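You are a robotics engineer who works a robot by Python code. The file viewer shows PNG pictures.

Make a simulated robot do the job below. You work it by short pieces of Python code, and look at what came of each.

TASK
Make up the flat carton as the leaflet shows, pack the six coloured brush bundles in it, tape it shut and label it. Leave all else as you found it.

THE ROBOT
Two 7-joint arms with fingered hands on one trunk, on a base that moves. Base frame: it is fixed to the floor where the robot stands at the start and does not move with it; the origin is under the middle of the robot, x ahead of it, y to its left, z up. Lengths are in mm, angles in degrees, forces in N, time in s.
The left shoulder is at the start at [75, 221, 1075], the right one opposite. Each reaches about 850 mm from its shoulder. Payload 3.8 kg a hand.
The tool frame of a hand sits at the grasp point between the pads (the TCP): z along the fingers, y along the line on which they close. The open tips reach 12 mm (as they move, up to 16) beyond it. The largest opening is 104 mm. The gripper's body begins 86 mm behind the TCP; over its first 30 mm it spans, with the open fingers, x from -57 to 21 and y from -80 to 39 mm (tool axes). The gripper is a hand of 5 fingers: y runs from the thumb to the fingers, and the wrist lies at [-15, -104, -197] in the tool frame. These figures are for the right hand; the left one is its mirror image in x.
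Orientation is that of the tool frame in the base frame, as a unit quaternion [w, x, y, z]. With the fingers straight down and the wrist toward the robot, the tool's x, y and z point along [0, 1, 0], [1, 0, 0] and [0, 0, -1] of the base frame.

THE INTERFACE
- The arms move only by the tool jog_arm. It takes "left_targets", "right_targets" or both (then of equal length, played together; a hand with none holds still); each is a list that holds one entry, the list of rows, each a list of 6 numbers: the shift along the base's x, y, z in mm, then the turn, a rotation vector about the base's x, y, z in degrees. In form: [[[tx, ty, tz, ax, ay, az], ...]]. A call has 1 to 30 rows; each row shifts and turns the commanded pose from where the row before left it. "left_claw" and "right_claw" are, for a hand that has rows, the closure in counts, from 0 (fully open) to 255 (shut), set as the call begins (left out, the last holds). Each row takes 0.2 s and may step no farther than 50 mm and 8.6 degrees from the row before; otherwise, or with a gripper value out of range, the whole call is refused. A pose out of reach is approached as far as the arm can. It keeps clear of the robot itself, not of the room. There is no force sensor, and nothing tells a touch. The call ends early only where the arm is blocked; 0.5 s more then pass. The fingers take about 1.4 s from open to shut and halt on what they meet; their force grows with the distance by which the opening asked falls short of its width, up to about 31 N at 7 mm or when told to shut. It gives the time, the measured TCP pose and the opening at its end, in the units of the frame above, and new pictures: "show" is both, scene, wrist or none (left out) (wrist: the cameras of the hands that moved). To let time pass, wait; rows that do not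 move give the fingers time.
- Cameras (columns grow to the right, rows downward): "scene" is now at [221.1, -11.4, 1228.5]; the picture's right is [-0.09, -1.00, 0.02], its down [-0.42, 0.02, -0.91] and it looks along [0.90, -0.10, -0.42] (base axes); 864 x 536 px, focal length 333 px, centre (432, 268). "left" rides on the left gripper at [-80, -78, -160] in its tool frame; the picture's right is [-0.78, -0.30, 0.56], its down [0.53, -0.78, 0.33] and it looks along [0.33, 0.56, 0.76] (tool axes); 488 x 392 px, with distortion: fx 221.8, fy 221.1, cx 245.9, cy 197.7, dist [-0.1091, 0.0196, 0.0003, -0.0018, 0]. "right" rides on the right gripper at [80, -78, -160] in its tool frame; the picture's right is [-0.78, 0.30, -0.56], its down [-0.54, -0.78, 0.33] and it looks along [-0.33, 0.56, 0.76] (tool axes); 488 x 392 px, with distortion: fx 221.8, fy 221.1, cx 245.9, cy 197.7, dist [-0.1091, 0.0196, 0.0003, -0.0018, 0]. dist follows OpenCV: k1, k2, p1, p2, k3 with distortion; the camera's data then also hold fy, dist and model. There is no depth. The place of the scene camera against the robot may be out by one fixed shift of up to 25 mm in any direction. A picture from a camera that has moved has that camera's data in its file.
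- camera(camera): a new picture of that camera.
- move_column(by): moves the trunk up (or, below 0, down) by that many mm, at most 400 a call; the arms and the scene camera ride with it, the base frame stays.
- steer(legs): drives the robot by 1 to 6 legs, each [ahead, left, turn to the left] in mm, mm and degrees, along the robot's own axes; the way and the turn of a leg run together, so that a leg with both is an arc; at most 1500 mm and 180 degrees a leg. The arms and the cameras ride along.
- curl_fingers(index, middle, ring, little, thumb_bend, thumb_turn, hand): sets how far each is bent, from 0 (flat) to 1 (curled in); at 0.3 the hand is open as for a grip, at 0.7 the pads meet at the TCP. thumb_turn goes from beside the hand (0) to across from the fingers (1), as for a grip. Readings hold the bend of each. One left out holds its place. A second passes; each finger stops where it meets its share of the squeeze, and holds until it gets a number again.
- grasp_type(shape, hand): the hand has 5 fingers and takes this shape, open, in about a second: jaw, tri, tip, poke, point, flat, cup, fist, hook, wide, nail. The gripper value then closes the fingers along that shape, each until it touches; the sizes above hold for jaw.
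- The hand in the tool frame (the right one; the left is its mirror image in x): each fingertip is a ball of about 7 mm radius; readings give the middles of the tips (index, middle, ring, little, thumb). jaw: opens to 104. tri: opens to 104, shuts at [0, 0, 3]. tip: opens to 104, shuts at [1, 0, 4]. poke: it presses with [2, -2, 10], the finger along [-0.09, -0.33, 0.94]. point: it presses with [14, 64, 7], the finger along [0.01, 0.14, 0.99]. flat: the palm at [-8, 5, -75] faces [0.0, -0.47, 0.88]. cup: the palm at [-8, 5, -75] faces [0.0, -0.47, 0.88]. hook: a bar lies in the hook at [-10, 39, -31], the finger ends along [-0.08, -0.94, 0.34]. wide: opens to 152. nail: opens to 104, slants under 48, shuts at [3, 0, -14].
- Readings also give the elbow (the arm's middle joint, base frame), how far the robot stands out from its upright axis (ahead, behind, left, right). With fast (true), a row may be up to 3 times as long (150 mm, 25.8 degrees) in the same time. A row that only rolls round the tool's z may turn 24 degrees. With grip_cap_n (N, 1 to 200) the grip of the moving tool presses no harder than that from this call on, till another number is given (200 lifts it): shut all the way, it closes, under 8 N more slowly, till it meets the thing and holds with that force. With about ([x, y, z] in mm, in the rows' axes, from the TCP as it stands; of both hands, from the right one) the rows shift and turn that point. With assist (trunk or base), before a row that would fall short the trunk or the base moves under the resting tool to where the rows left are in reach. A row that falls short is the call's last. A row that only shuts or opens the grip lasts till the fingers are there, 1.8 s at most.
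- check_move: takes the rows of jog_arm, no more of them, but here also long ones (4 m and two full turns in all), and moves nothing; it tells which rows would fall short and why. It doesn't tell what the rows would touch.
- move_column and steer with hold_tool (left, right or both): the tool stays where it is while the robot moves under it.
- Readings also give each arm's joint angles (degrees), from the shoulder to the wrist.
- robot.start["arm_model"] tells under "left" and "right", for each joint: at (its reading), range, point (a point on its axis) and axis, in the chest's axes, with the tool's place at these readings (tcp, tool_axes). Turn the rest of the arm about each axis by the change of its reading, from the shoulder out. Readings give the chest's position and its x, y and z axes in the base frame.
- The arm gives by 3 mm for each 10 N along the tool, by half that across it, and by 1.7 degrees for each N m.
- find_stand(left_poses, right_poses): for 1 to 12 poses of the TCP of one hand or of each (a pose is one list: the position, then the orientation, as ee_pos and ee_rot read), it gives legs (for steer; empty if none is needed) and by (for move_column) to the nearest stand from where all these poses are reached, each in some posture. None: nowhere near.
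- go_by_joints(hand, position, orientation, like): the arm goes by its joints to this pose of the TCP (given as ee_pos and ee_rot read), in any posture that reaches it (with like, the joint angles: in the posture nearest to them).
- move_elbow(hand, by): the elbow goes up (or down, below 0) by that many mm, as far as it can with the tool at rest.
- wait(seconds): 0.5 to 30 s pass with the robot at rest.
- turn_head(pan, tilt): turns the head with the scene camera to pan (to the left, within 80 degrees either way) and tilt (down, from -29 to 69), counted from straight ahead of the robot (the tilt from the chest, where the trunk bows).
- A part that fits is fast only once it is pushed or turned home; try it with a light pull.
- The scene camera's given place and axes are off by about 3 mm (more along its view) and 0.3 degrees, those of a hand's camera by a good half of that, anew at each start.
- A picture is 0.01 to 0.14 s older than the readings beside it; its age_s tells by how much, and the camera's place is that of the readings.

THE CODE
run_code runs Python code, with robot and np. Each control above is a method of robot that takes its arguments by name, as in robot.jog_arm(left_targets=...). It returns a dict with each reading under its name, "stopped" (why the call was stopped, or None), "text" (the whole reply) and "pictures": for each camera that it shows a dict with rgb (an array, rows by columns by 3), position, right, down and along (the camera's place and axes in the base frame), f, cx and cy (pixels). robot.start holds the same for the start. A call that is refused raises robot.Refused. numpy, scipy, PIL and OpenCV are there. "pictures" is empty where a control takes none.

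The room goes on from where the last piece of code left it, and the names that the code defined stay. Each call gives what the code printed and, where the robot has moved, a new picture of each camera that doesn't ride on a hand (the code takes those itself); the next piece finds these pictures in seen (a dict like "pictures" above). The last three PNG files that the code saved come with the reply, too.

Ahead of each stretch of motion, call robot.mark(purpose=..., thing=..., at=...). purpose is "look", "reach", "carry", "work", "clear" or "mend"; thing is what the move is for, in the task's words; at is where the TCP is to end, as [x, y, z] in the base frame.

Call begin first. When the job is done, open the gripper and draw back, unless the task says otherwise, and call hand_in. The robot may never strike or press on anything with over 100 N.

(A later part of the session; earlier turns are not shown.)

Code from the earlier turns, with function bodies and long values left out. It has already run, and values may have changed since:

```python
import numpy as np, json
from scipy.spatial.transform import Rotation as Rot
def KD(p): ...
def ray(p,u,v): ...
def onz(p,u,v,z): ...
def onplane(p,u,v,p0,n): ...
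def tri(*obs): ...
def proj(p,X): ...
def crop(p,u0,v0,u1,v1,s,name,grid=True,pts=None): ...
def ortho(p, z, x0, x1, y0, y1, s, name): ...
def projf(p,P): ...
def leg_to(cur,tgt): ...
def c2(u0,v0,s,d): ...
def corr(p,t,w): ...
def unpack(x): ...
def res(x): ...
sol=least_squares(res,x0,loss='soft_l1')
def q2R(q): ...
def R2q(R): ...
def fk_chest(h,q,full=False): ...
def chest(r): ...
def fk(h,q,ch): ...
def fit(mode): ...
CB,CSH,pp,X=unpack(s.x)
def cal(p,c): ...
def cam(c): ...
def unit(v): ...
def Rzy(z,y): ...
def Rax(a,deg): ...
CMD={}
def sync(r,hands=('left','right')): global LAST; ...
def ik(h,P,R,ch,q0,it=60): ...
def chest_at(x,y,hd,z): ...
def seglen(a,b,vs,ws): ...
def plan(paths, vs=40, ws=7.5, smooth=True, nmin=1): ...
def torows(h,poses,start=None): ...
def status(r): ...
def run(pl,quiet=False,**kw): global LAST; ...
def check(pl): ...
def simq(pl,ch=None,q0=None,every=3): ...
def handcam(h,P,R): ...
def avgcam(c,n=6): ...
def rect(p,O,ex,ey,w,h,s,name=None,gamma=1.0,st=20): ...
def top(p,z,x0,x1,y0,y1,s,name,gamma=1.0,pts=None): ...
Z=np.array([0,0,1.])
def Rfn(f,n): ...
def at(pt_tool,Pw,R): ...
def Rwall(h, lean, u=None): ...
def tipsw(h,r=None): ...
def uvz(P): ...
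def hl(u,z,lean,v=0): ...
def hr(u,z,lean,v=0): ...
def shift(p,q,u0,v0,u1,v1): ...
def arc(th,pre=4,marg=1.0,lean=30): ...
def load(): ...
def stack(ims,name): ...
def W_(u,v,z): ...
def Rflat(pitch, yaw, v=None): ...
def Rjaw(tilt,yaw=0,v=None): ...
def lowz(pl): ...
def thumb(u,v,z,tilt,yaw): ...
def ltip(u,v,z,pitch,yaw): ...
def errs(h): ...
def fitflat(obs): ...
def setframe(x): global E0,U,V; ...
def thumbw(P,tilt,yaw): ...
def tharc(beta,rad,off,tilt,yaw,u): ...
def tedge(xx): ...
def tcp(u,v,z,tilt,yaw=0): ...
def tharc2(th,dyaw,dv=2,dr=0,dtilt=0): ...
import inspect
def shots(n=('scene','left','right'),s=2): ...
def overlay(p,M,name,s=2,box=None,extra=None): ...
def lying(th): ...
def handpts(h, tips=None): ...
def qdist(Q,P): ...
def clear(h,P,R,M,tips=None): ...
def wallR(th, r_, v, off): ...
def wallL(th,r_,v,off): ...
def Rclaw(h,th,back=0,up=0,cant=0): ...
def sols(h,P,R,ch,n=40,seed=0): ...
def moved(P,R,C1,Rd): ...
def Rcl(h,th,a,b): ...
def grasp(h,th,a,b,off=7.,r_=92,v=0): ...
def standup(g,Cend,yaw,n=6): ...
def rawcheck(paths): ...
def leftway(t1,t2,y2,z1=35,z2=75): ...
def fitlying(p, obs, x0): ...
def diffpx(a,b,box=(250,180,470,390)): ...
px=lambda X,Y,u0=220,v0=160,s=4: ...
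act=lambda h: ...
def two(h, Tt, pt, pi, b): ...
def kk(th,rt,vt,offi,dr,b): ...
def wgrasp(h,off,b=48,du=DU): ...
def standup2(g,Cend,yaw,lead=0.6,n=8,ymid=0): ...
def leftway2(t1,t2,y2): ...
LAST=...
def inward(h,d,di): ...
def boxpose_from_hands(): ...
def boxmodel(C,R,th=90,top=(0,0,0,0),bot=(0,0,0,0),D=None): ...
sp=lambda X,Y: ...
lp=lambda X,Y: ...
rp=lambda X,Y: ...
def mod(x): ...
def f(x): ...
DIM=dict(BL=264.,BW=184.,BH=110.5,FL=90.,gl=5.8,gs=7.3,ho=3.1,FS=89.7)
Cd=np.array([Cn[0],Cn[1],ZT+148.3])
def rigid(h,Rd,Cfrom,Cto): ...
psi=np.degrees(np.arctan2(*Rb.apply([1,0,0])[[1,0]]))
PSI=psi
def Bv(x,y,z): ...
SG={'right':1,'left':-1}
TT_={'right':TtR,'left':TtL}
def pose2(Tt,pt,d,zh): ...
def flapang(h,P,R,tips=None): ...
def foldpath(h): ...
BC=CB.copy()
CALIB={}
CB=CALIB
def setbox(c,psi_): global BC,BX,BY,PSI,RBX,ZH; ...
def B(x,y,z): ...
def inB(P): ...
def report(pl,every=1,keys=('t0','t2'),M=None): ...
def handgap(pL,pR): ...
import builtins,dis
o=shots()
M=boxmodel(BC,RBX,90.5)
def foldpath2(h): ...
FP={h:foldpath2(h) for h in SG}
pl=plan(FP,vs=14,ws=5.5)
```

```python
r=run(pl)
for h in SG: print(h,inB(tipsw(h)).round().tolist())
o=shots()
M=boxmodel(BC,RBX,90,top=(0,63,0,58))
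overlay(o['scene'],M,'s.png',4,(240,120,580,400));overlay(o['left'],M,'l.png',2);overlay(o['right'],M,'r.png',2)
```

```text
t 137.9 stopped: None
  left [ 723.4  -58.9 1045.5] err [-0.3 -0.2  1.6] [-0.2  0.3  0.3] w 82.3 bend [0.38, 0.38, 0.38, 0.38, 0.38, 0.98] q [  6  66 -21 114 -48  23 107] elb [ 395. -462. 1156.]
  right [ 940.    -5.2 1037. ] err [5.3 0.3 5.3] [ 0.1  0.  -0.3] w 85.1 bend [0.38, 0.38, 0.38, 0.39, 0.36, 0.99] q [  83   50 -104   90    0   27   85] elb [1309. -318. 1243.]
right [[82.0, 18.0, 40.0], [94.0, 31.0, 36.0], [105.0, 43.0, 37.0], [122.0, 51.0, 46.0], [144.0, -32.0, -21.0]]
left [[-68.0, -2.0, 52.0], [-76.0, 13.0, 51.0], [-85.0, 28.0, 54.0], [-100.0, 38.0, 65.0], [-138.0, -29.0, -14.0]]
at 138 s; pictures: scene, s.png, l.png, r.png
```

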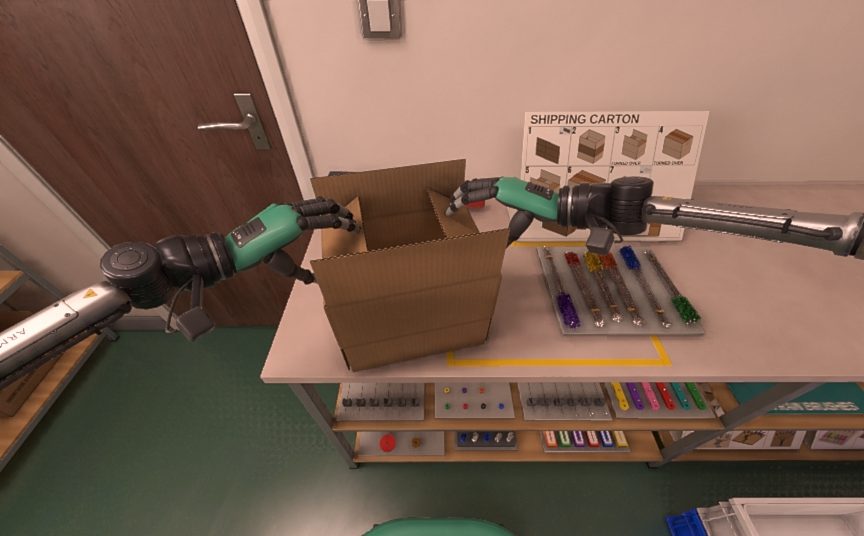

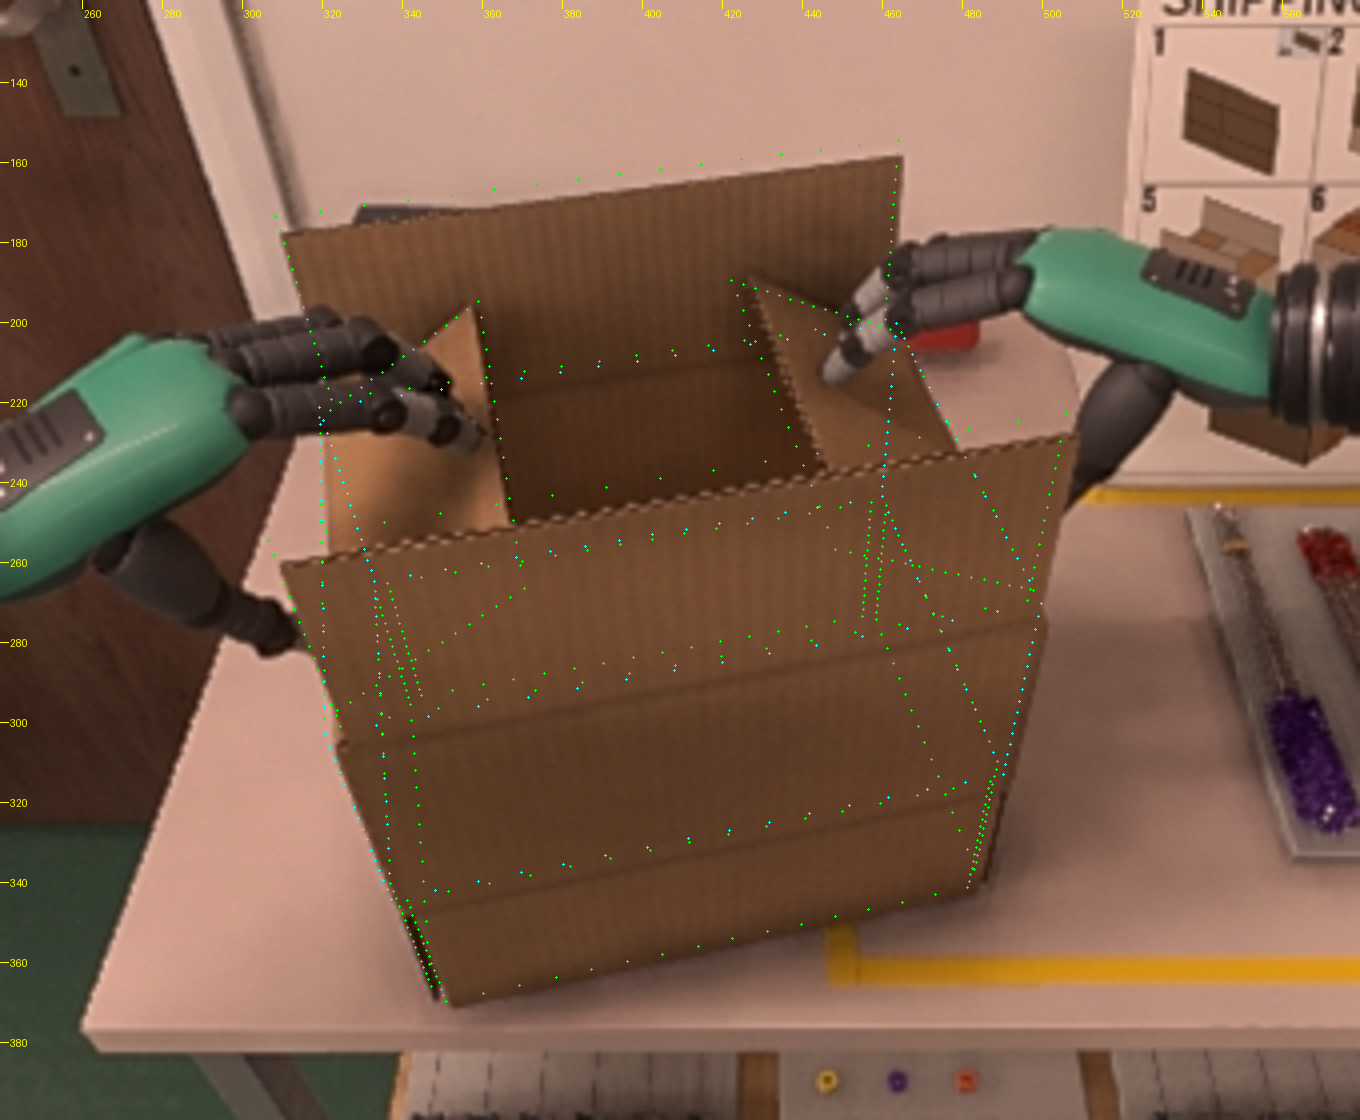

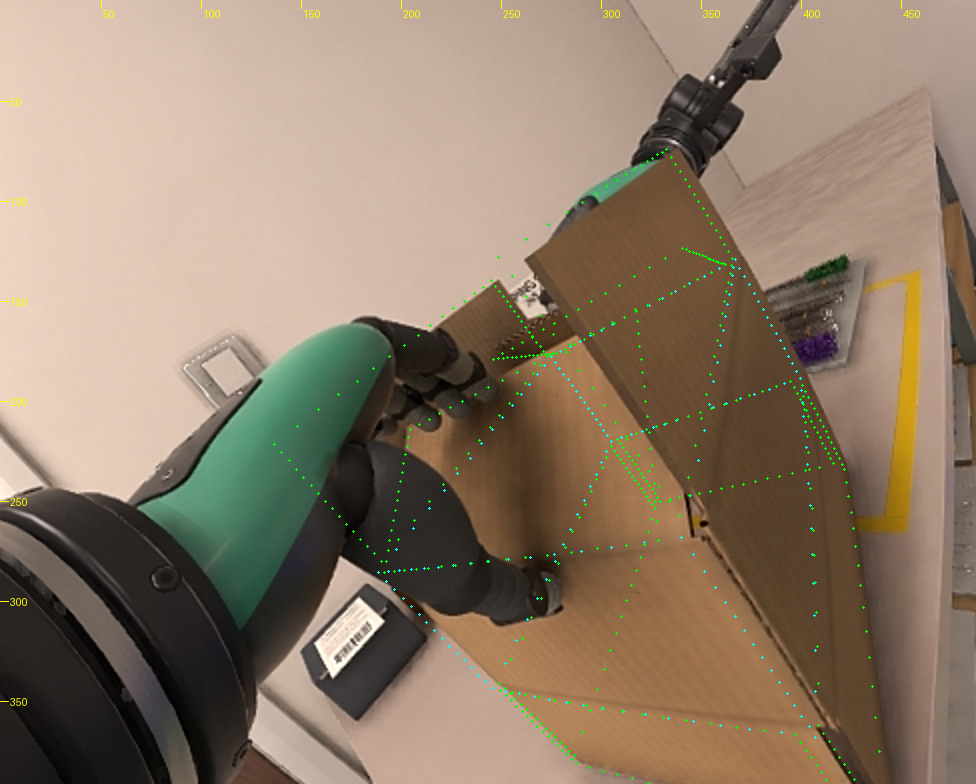

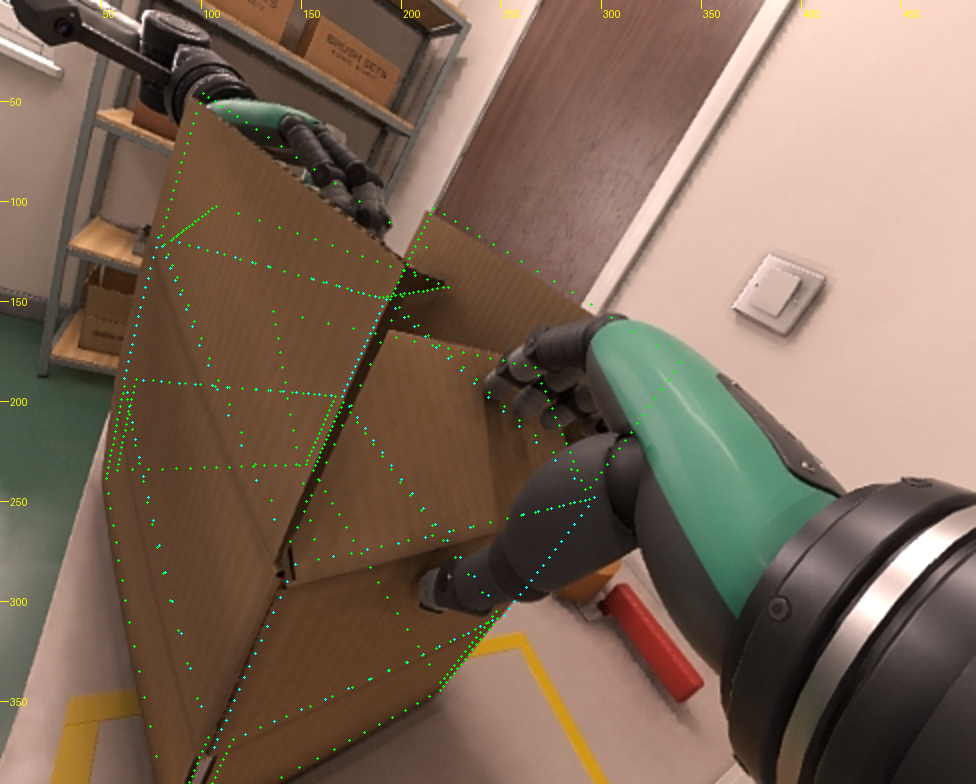

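```python
setbox(BC+Bv(2,-3,-1.5),PSI)
def onshort(h,phi,r_,Y,off=8.):
    a=np.radians(phi);i=r_*np.sin(a)-off*np.cos(a);z=r_*np.cos(a)+off*np.sin(a)
    return B(SG[h]*(DIM['BL']/2-i),Y,z)
def Rstr(h,tilt,yaw=0,lean=0):
    # straddle: y inward, z down; tilt>0: z leans inward; yaw>0: y turns to the far side; lean>0: wrist leans to the robot
    s=SG[h];inw=Rax(Z,-s*yaw).apply(-s*BX);t=np.radians(tilt)
    return Rax(BX,lean)*Rzy(-Z*np.cos(t)+inw*np.sin(t),inw*np.cos(t)+Z*np.sin(t))
def Rmix(a,b,f): return Rot.from_rotvec(f*(b*a.inv()).as_rotvec())*a
BIAS={h:np.array(LAST[h+'_ee_pos'])-CMD[h][0] for h in SG};BIAS={'left':np.array([0.5,-.5,0.5]),'right':np.array([3.,0,3.5])}
def onflap(h,phi,r_,Y,R): 
    P,R=at(TT_[h][1],onshort(h,phi,r_,Y),R);return P-BIAS[h],R
YM={'right':33,'left':17}
FP={}
for h in SG:
    r0=56 if h=='right' else 70
    FP[h]=[onflap(h,76,r0,YM[h],Rmix(CMD[h][1],Rstr(h,20,15),.55)),onflap(h,97,r0-2 if h=='left' else 58,YM[h],Rstr(h,16,12)),onflap(h,116,62,YM[h],Rstr(h,10,10)),onflap(h,135,60,YM[h],Rstr(h,4,8))]
pl=plan(FP,vs=14,ws=5.5);report(pl,1,keys=('t0','t2','w1','w3'));check(pl);simq(pl,every=4)
```

```text
0 r ix[73. 21. 32.] th[140. -24. -24.] (69, 'f1', 56) (-1, 'th', 'w1') | l ix[-66.   1.  43.] th[-139.  -23.  -18.] (63, 'f0', 79) (-2, 'th', 'w3') | (127, 'f0', 'f0')
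1 r ix[70. 20. 26.] th[144. -20. -25.] (75, 'f1', 57) (3, 'th', 'w1') | l ix[-62.   2.  34.] th[-140.  -22.  -21.] (70, 'f0', 78) (-1, 'th', 'w3') | (120, 'f0', 'f0')
2 r ix[69. 19. 21.] th[148. -15. -26.] (80, 'f1', 58) (7, 'th', 'w1') | l ix[-60.   2.  26.] th[-142.  -20.  -23.] (76, 'f0', 77) (1, 'th', 'w3') | (116, 'f0', 'f0')
3 r ix[67. 19. 15.] th[151. -10. -26.] (85, 'f1', 59) (11, 'th', 'w1') | l ix[-58.   2.  19.] th[-144.  -18.  -24.] (82, 'f1', 70) (3, 'th', 'w3') | (113, 'f0', 'f0')
4 r ix[66. 19.  9.] th[155.  -4. -26.] (91, 'f1', 60) (14, 'th', 'w1') | l ix[-58.   2.  12.] th[-147.  -15.  -24.] (88, 'f1', 69) (6, 'th', 'w3') | (111, 'f0', 'f0')
5 r ix[66. 18.  3.] th[158.   2. -27.] (97, 'f1', 61) (17, 'th', 'w1') | l ix[-58.   2.   5.] th[-150.  -13.  -25.] (94, 'f1', 69) (10, 'th', 'w3') | (111, 'f0', 'f0')
6 r ix[65. 17. -9.] th[160.   5. -31.] (107, 'f1', 63) (19, 'th', 'w1') | l ix[-62.   1.  -7.] th[-156.  -11.  -29.] (104, 'f1', 66) (15, 'th', 'w3') | (109, 'f1', 'f1')
7 r ix[ 66.  17. -26.] th[162.   7. -40.] (121, 'f1', 67) (18, 'f3', 't2') | l ix[-70.   1. -22.] th[-167.   -9.  -37.] (120, 'f1', 62) (24, 'f3', 'w3') | (114, 'f1', 'f1')
8 r ix[ 77.  17. -39.] th[174.  10. -46.] (136, 'f1', 65) (14, 'f3', 'w1') | l ix[-80.   1. -36.] th[-178.   -6.  -43.] (136, 'f1', 61) (14, 'f3', 'w3') | (129, 'f1', 'f1')
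9 rows; every row is in reach
left fingertips at the last pose, as now bent (base frame): [[750.0, -44.0, 986.0], [743.0, -27.0, 986.0], [738.0, -11.0, 990.0], [732.0, 3.0, 1005.0], [654.0, -71.0, 981.0]]
right fingertips at the last pose, as now bent (base frame): [[902.0, 4.0, 986.0], [901.0, 22.0, 986.0], [900.0, 38.0, 990.0], [901.0, 53.0, 1005.0], [1000.0, 19.0, 979.0]]
right 0 [  86   47 -107   86   -3   31   87] 0.0 elb [1298. -305. 1251.]
right 4 [  94   35 -115   72  -13   47   90] 0.0 elb [1249. -265. 1281.]
right 8 [  97   22 -123   60  -23   56   93] 0.0 elb [1193. -240. 1294.]
left 0 [ 13  67 -27 113 -53  25 113] 0.0 elb [ 393. -448. 1163.]
left 4 [ 34  64 -42 107 -74  41 134] 0.0 elb [ 404. -403. 1172.]
left 8 [ 46  58 -50 100 -86  60 138] 0.0 elb [ 422. -366. 1172.]
at 138 s; pictures: scene
```

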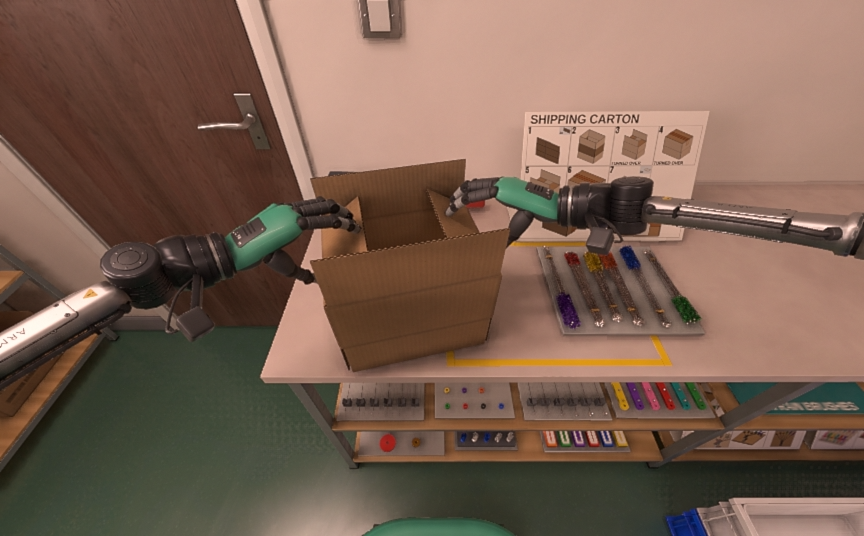

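```python
def k_rel(h):
    P,R=CMD[h];m=R.apply(TT_[h][1])+P;return at(TT_[h][1],m+Bv(-SG[h]*2,0,-3),Rax(BY,-SG[h]*7)*R)
pl=plan({h:[k_rel(h)]+FP[h][:2] for h in SG},vs=12,ws=5.5);report(pl,1,keys=('t0','t2','w1','w3'))
robot.mark(purpose='work',thing='carton short flaps',at=[float(v) for v in FP['right'][-1][0]])
r=run(pl)
r=run(plan({h:[onflap(h,108,62,YM[h],Rstr(h,12,11))] for h in SG},vs=6,ws=3))
for h in SG: print(h,inB(tipsw(h)).round().tolist())
o=shots()
M=boxmodel(BC,RBX,90,top=(0,108,0,108))
overlay(o['scene'],M,'s.png',4,(240,120,580,400));overlay(o['left'],M,'l.png',2);overlay(o['right'],M,'r.png',2)
```

```text
0 r ix[74. 22. 33.] th[139. -28. -20.] (67, 'f0', 67) (-2, 'th', 'w1') | l ix[-70.   0.  49.] th[-143.  -25.  -11.] (58, 'f0', 80) (2, 'th', 'w3') | (132, 'f0', 'f0')
1 r ix[72. 21. 31.] th[141. -26. -19.] (70, 'f0', 68) (1, 'th', 'w1') | l ix[-67.   0.  45.] th[-144.  -24.  -10.] (61, 'f0', 79) (4, 'th', 'w3') | (127, 'f0', 'f0')
2 r ix[70. 20. 26.] th[144. -21. -22.] (74, 'f1', 57) (4, 'th', 'w1') | l ix[-63.   1.  36.] th[-143.  -22.  -16.] (68, 'f0', 78) (2, 'th', 'w3') | (121, 'f0', 'f0')
3 r ix[69. 19. 21.] th[147. -16. -25.] (80, 'f1', 58) (7, 'th', 'w1') | l ix[-60.   2.  27.] th[-142.  -20.  -22.] (76, 'f0', 77) (1, 'th', 'w3') | (116, 'f0', 'f0')
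4 r ix[67. 19. 16.] th[150. -11. -26.] (85, 'f1', 59) (10, 'th', 'w1') | l ix[-58.   2.  20.] th[-143.  -18.  -25.] (82, 'f1', 70) (3, 'th', 'w3') | (113, 'f0', 'f0')
5 r ix[66. 18. 10.] th[153.  -6. -27.] (90, 'f1', 60) (13, 'th', 'w1') | l ix[-57.   2.  13.] th[-146.  -16.  -26.] (88, 'f1', 70) (5, 'th', 'w3') | (111, 'f0', 'f0')
6 r ix[66. 18.  4.] th[156.  -1. -28.] (95, 'f1', 60) (16, 'th', 'w1') | l ix[-58.   2.   6.] th[-148.  -14.  -26.] (93, 'f1', 69) (8, 'th', 'w3') | (110, 'f0', 'f0')
7 r ix[66. 17. -1.] th[159.   4. -28.] (100, 'f1', 62) (18, 'th', 'w1') | l ix[-59.   1.   0.] th[-152.  -12.  -26.] (98, 'f1', 68) (12, 'th', 'w3') | (109, 'f1', 'f1')
t 140.0 stopped: None
  left [ 723.8  -50.7 1014.3] err [0.9 0.4 1. ] [ 0.3  0.3 -0.4] w 83.8 bend [0.39, 0.37, 0.38, 0.38, 0.37, 0.98] q [ 42  62 -47 105 -78  48 136] elb [ 409. -384. 1175.]
  right [ 938.8    9.8 1016.3] err [ 2.6 -0.4  4.8] [-0.2  0.3 -0. ] w 85.4 bend [0.39, 0.37, 0.38, 0.39, 0.36, 0.98] q [  96   30 -117   66  -16   53   90] elb [1228. -255. 1290.]
t 140.9 stopped: None
  left [ 716.5  -53.  1005.5] err [ 1.4 -0.9  0.1] [ 0.2  0.1 -0.1] w 83.8 bend [0.38, 0.38, 0.38, 0.38, 0.37, 0.98] q [ 44  62 -49 104 -80  52 138] elb [ 411. -379. 1177.]
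  right [ 937.4   11.  1006.6] err [3.3 0.6 4.2] [-0.2  0.2  0.1] w 86.1 bend [0.38, 0.38, 0.38, 0.39, 0.36, 0.98] q [  97   28 -120   65  -19   53   92] elb [1216. -251. 1296.]
right [[66.0, 17.0, -10.0], [69.0, 33.0, -10.0], [74.0, 49.0, -6.0], [79.0, 63.0, 8.0], [162.0, 4.0, -30.0]]
left [[-64.0, 0.0, -11.0], [-68.0, 17.0, -11.0], [-72.0, 34.0, -7.0], [-77.0, 48.0, 7.0], [-161.0, -13.0, -30.0]]
at 141 s; pictures: scene, s.png, l.png, r.png
```

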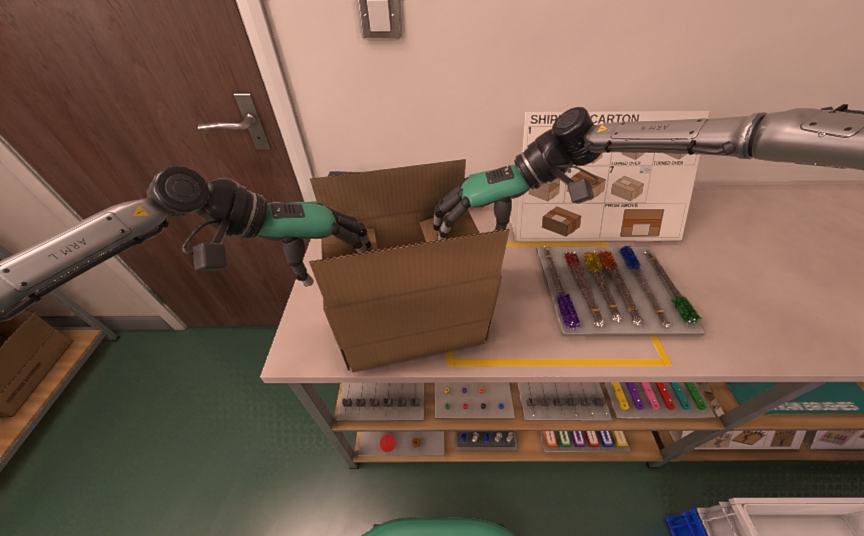

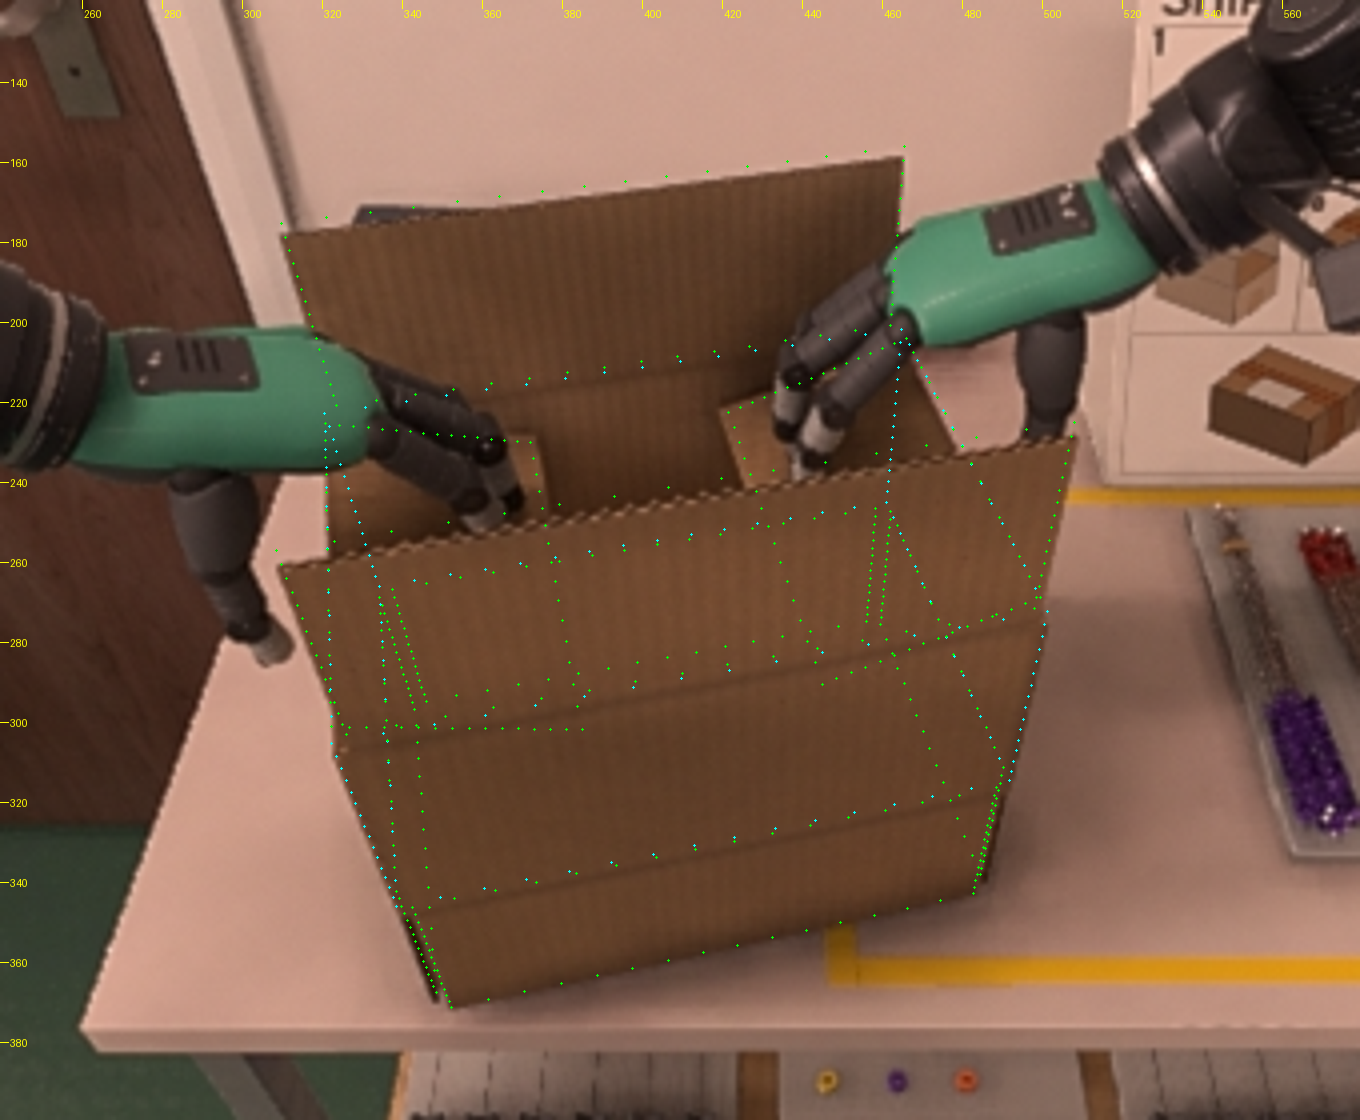

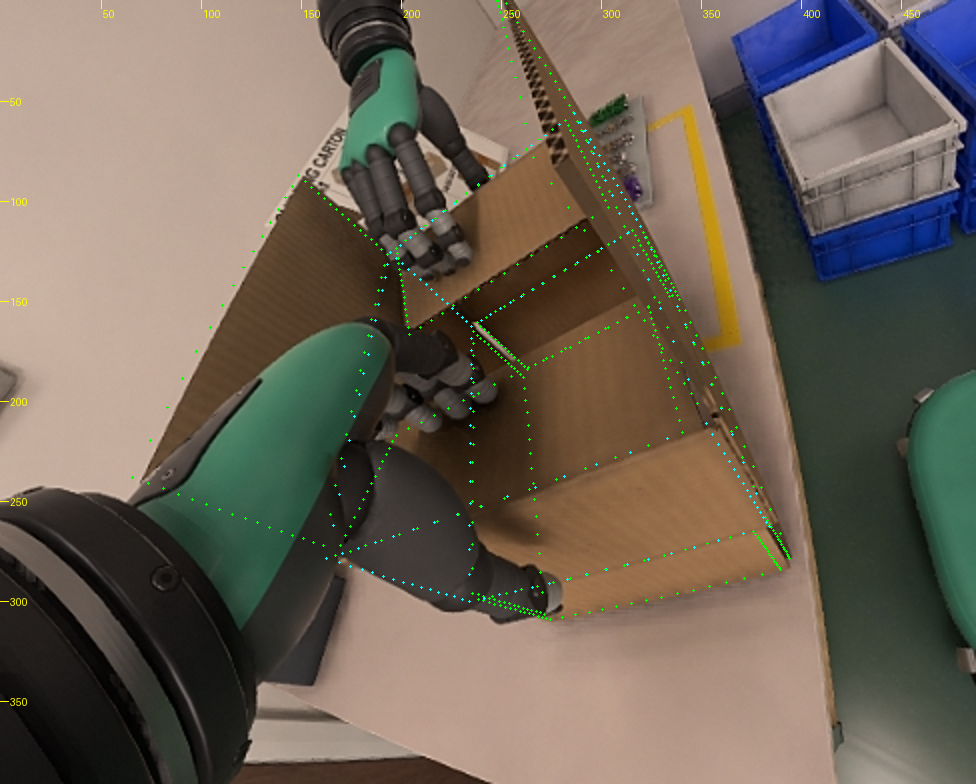

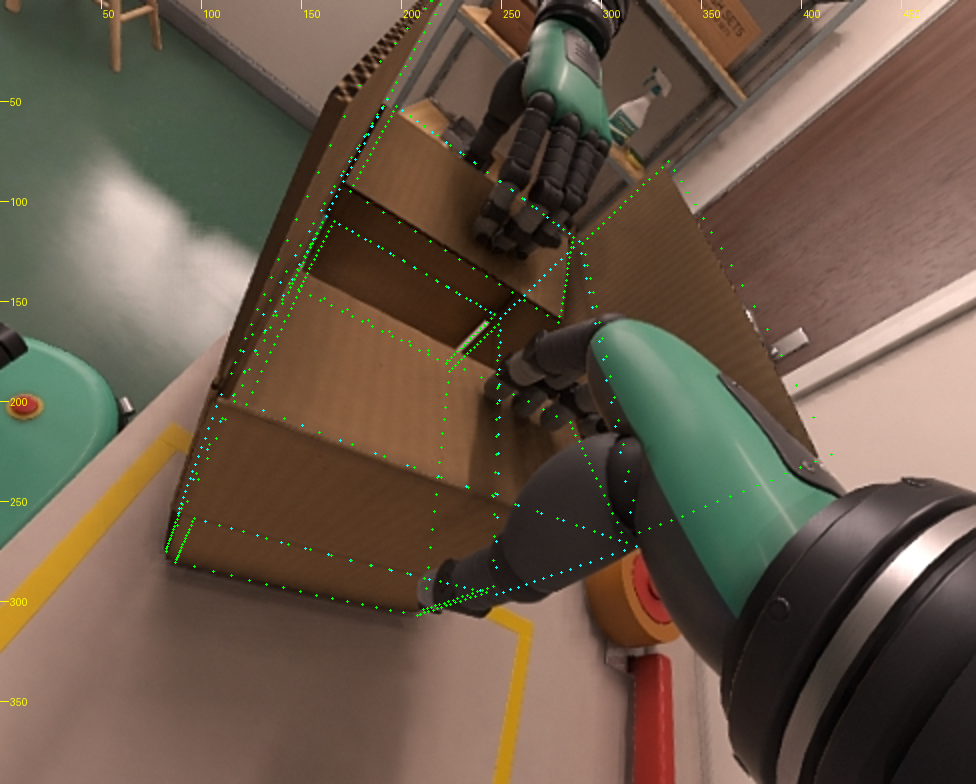

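```python
def errv(h): return np.array(LAST[h+'_ee_pos'])-CMD[h][0]
e0={h:errv(h) for h in SG}
for phi,tl in[(117,10),(126,7),(136,4)]:
    r=run(plan({h:[onflap(h,phi,61,YM[h],Rstr(h,tl,10))] for h in SG},vs=10,ws=4),quiet=True)
    de={h:(errv(h)-e0[h]).round(1) for h in SG};print(phi,de,[r[h+'_bend'] for h in SG])
    if r['stopped'] or max(np.linalg.norm(v) for v in de.values())>3.2: break
o=shots()
M=boxmodel(BC,RBX,90,top=(0,phi,0,phi))
overlay(o['scene'],M,'s.png',4,(240,120,580,400));overlay(o['left'],M,'l.png',2);overlay(o['right'],M,'r.png',2)
```

```text
117 {'right': array([-1. , -1.9,  0.2]), 'left': array([0.1, 0.4, 0.4])} [[0.38, 0.37, 0.38, 0.39, 0.36, 0.98], [0.38, 0.38, 0.38, 0.38, 0.37, 0.98]]
126 {'right': array([-1.5, -1.6, -0.7]), 'left': array([-0.5, -1.1,  0.2])} [[0.38, 0.37, 0.38, 0.39, 0.36, 0.98], [0.38, 0.38, 0.38, 0.38, 0.37, 0.98]]
136 {'right': array([-3.3, -2.4, -0.5]), 'left': array([0.7, 0.8, 1.4])} [[0.38, 0.38, 0.38, 0.39, 0.36, 0.98], [0.38, 0.38, 0.38, 0.38, 0.37, 0.98]]
at 143 s; pictures: scene, s.png, l.png, r.png
```

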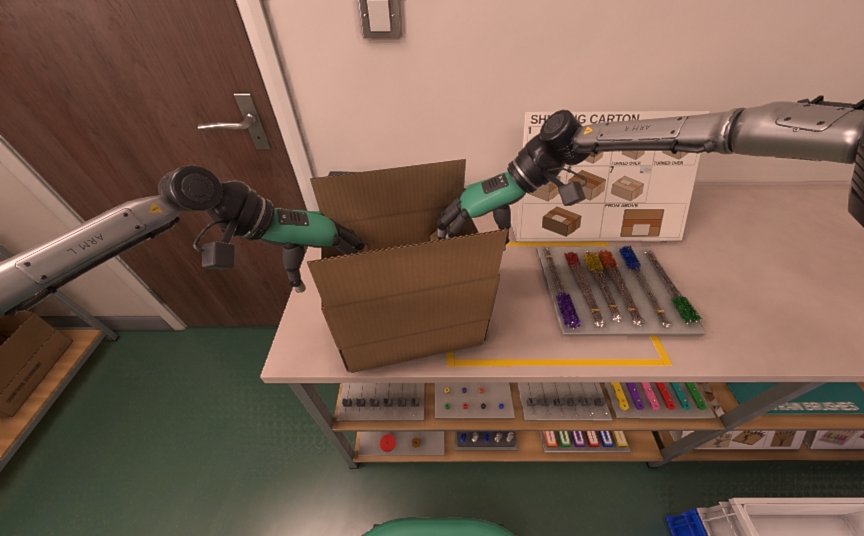

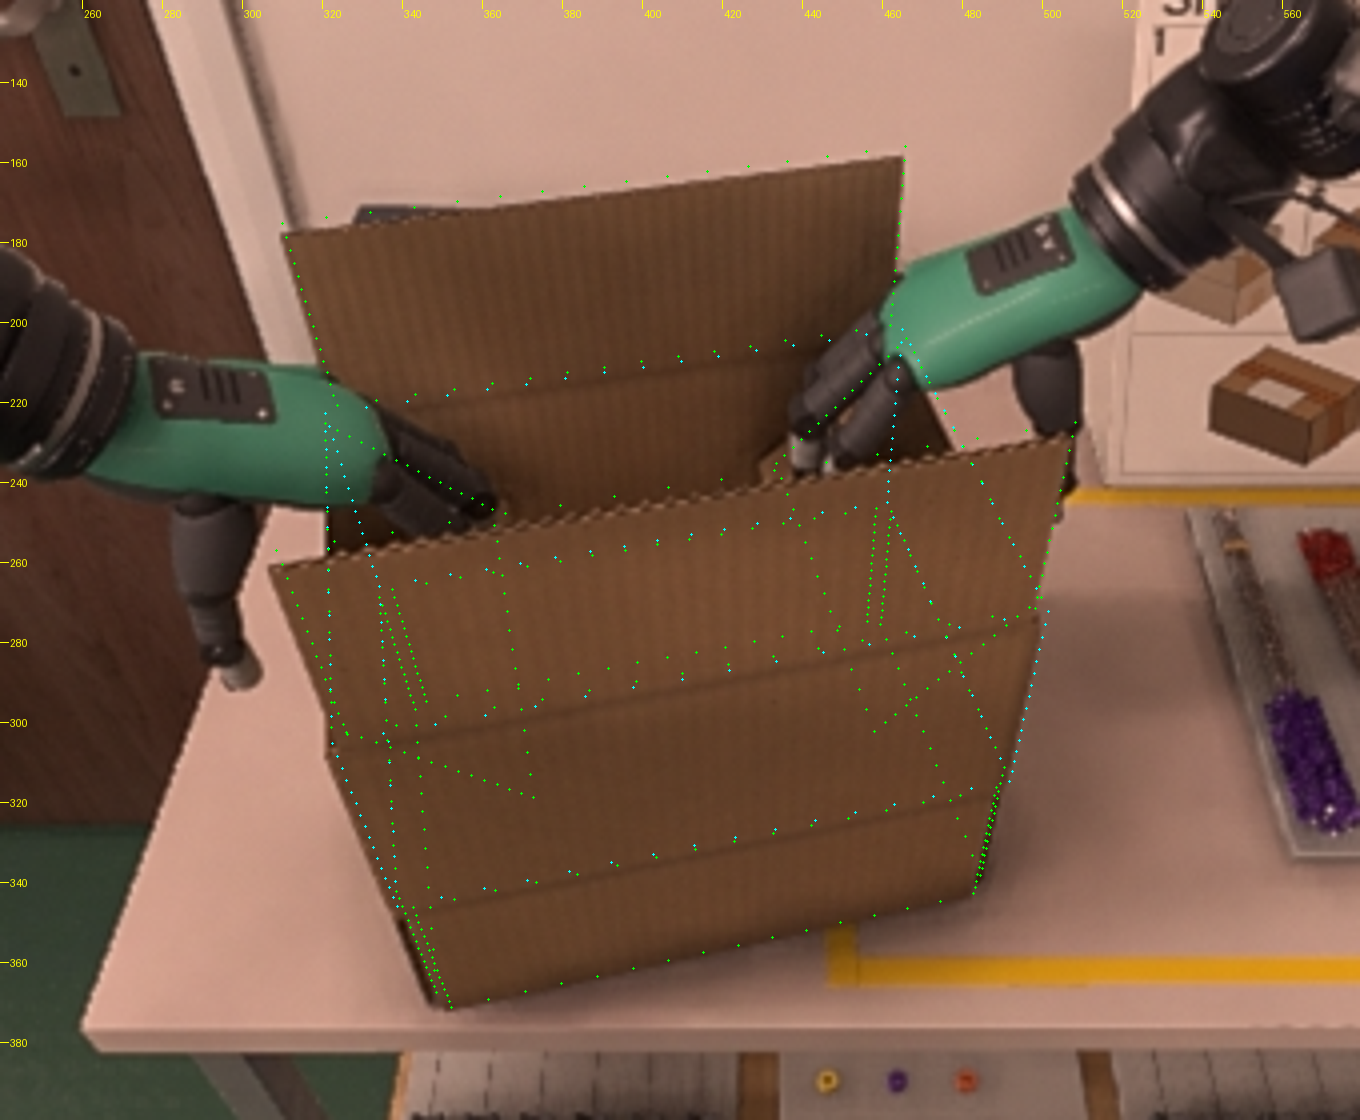

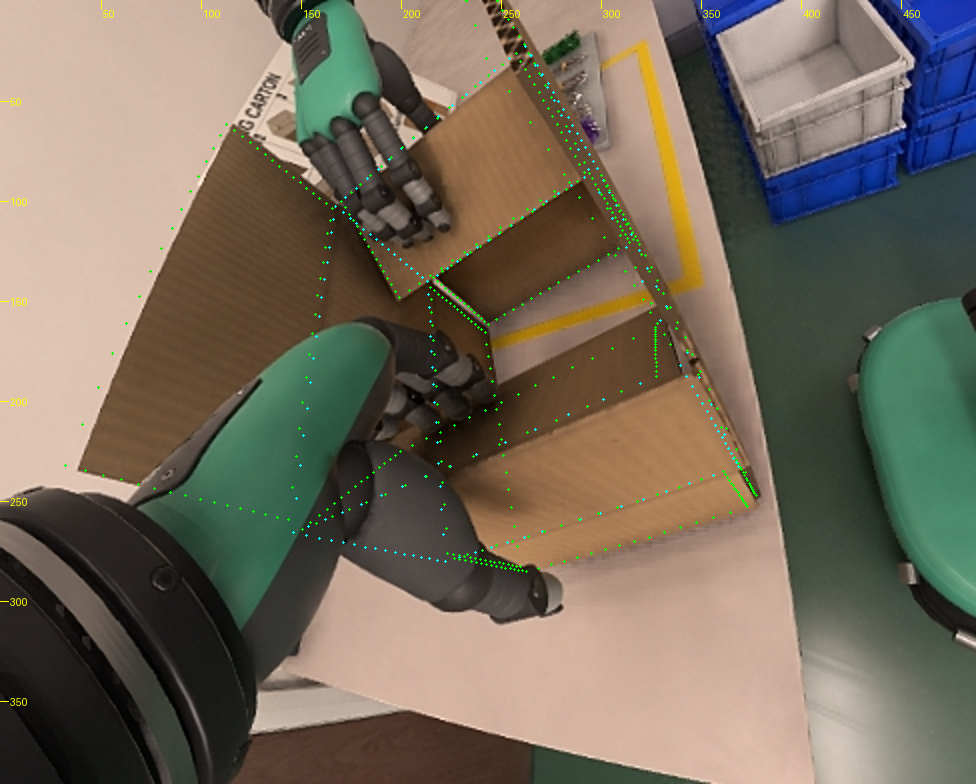

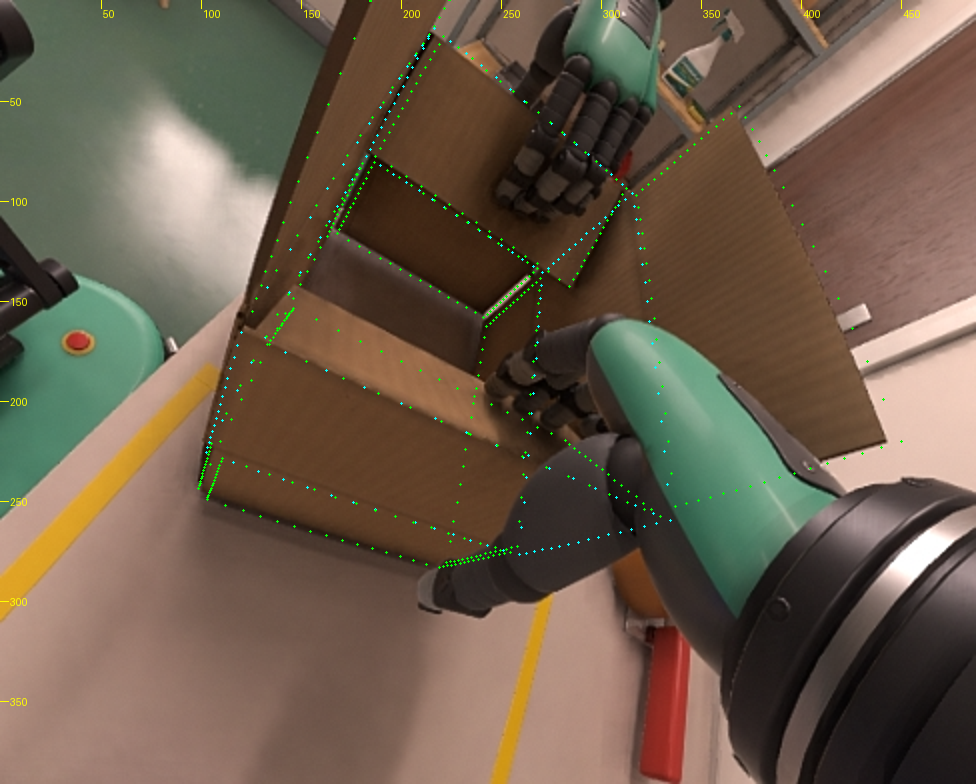

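```python
FP={h:[onflap(h,115,61,YM[h],Rstr(h,10,10)),onflap(h,97,61,YM[h],Rstr(h,14,11)),onflap(h,76,60,YM[h],Rstr(h,18,12))] for h in SG}
robot.mark(purpose='work',thing='carton short flaps',at=[float(v) for v in FP['right'][-1][0]])
r=run(plan(FP,vs=14,ws=4))
o=shots()
M=boxmodel(BC,RBX,90,top=(0,90,0,90))
overlay(o['scene'],M,'s.png',4,(240,120,580,400));overlay(o['left'],M,'l.png',2);overlay(o['right'],M,'r.png',2)
```

```text
t 144.4 stopped: None
  left [ 711.7  -54.9 1036. ] err [ 0.4 -1.4  1.7] [-0.   0.4 -0.3] w 83.6 bend [0.38, 0.39, 0.38, 0.38, 0.37, 0.98] q [ 41  65 -45 106 -73  49 134] elb [ 402. -393. 1185.]
  right [ 940.    10.  1033.7] err [ 1.9 -0.6  2.4] [-0.  -0.3 -0.1] w 85.4 bend [0.38, 0.39, 0.38, 0.39, 0.36, 0.98] q [  97   32 -116   67  -16   54   90] elb [1234. -258. 1293.]
at 144 s; pictures: scene, s.png, l.png, r.png
```

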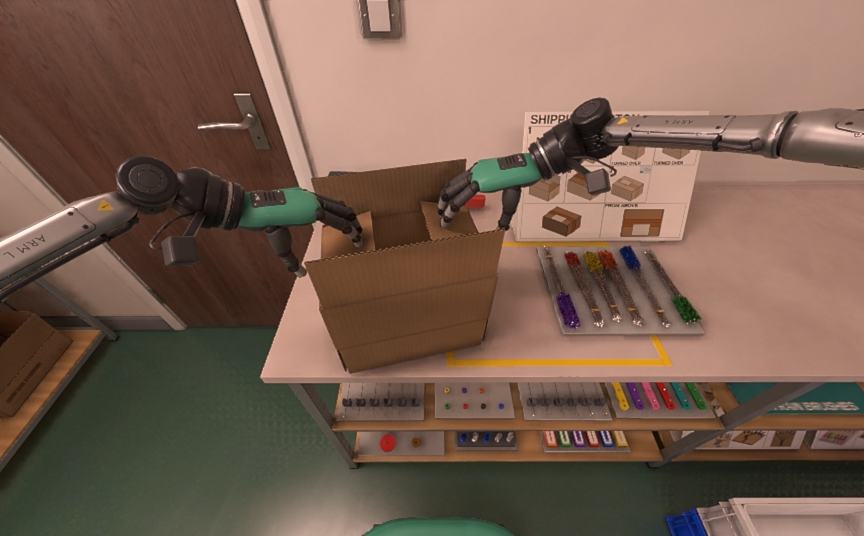

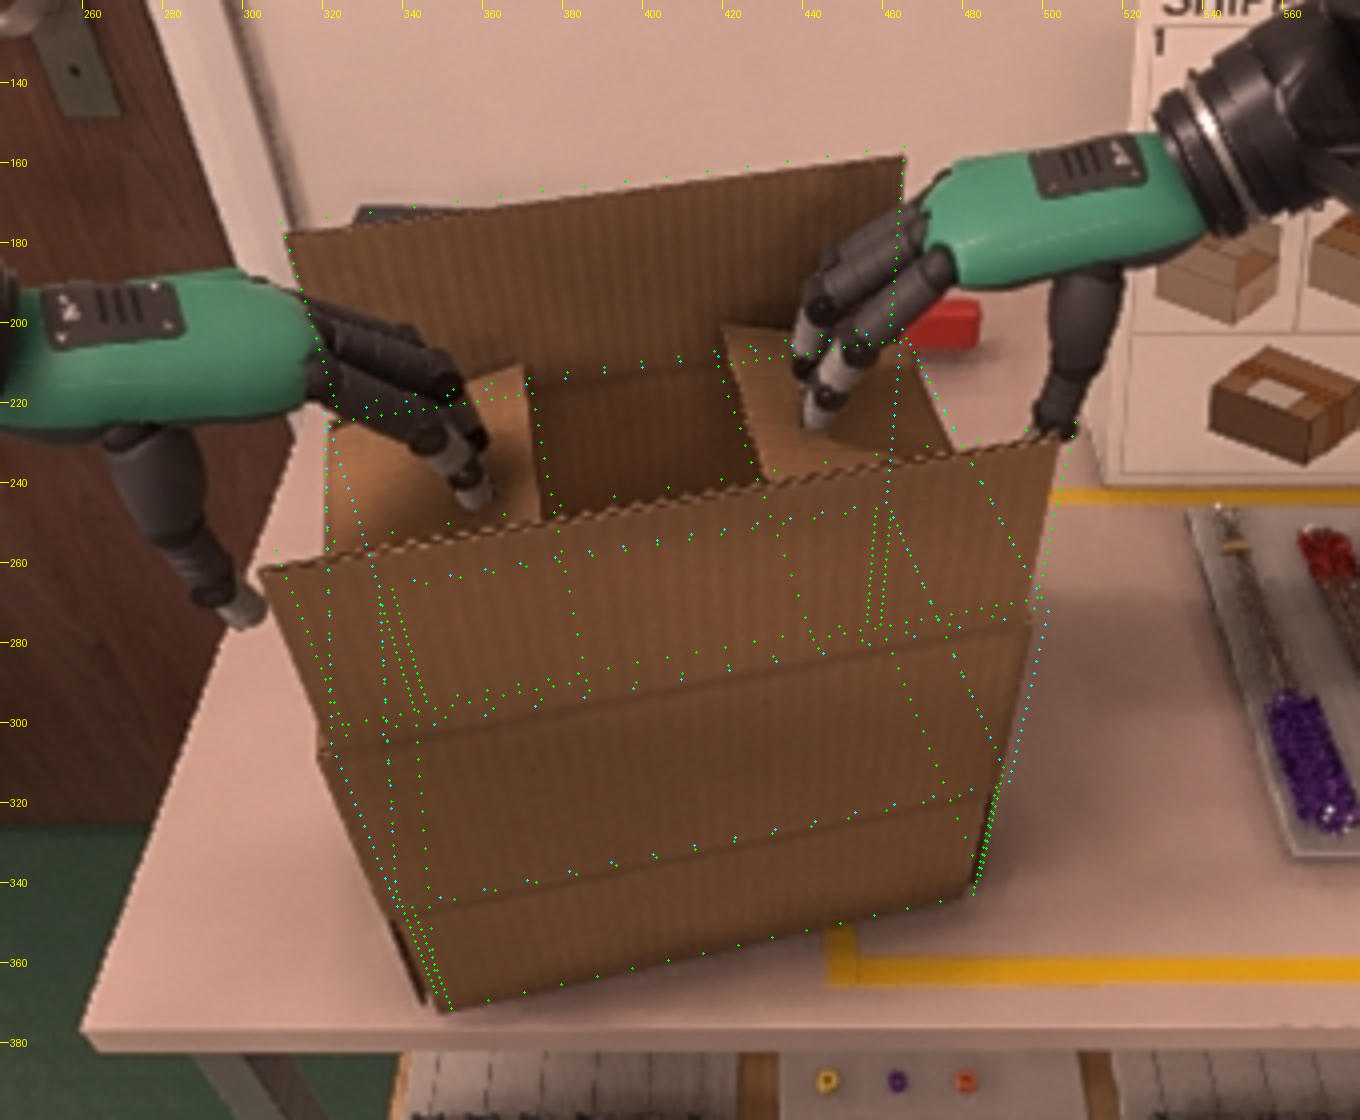

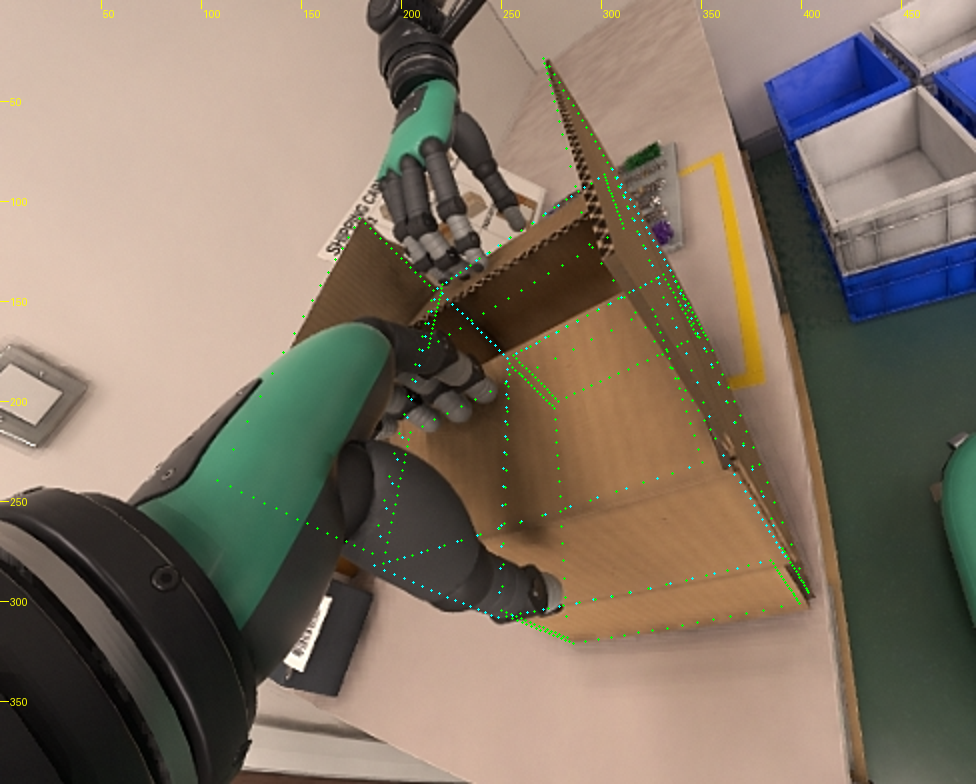

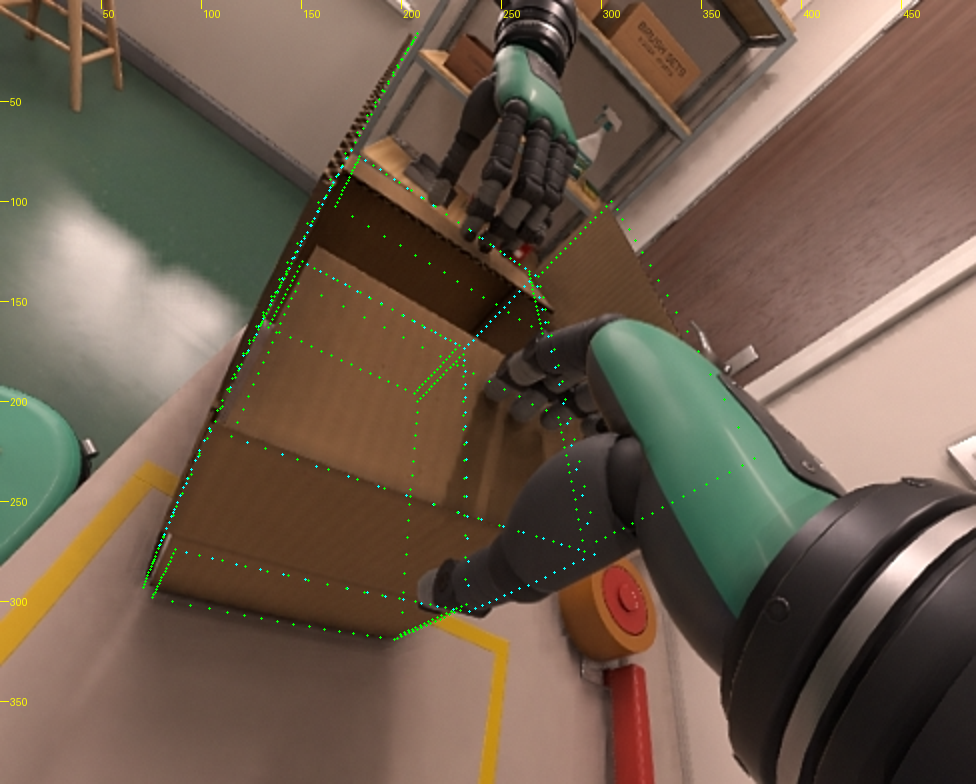

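```python
oa={c:avgcam(c,4) for c in('left','right','scene')}
for h in SG: print(h,inB(tipsw(h)).round(1).tolist(),flapang(h,*act(h)))
crop(oa['right'],150,60,300,180,8,'r.png');crop(oa['left'],180,80,330,200,8,'l.png')
# fit short flap angles from far tip corners in the scene picture
for nm,k,i,(X,Y) in[('left','t3',3,(522,364)),('right','t1',2,(723,325))]:
    best=min((np.linalg.norm(projf(o['scene'],boxmodel(BC,RBX,89,top=(0,a,0,a))[k][i][None])[0]-px(X,Y,240,120,4)),a) for a in np.arange(60,100,.5));print(nm,best)
```

```text
right [[69.3, 16.8, 22.1], [74.9, 32.8, 21.2], [77.9, 48.6, 25.6], [85.1, 62.0, 39.6], [163.0, 1.9, -7.4]] (78, 'f0', 66)
left [[-70.1, -0.3, 24.6], [-74.9, 15.6, 23.0], [-78.7, 33.3, 28.4], [-85.6, 46.8, 42.2], [-165.0, -13.8, -4.1]] (76, 'f1', 62)
left (np.float64(1.0798830137998907), np.float64(78.0))
right (np.float64(0.49160051009654543), np.float64(76.5))
at 144 s; pictures: r.png, l.png
```

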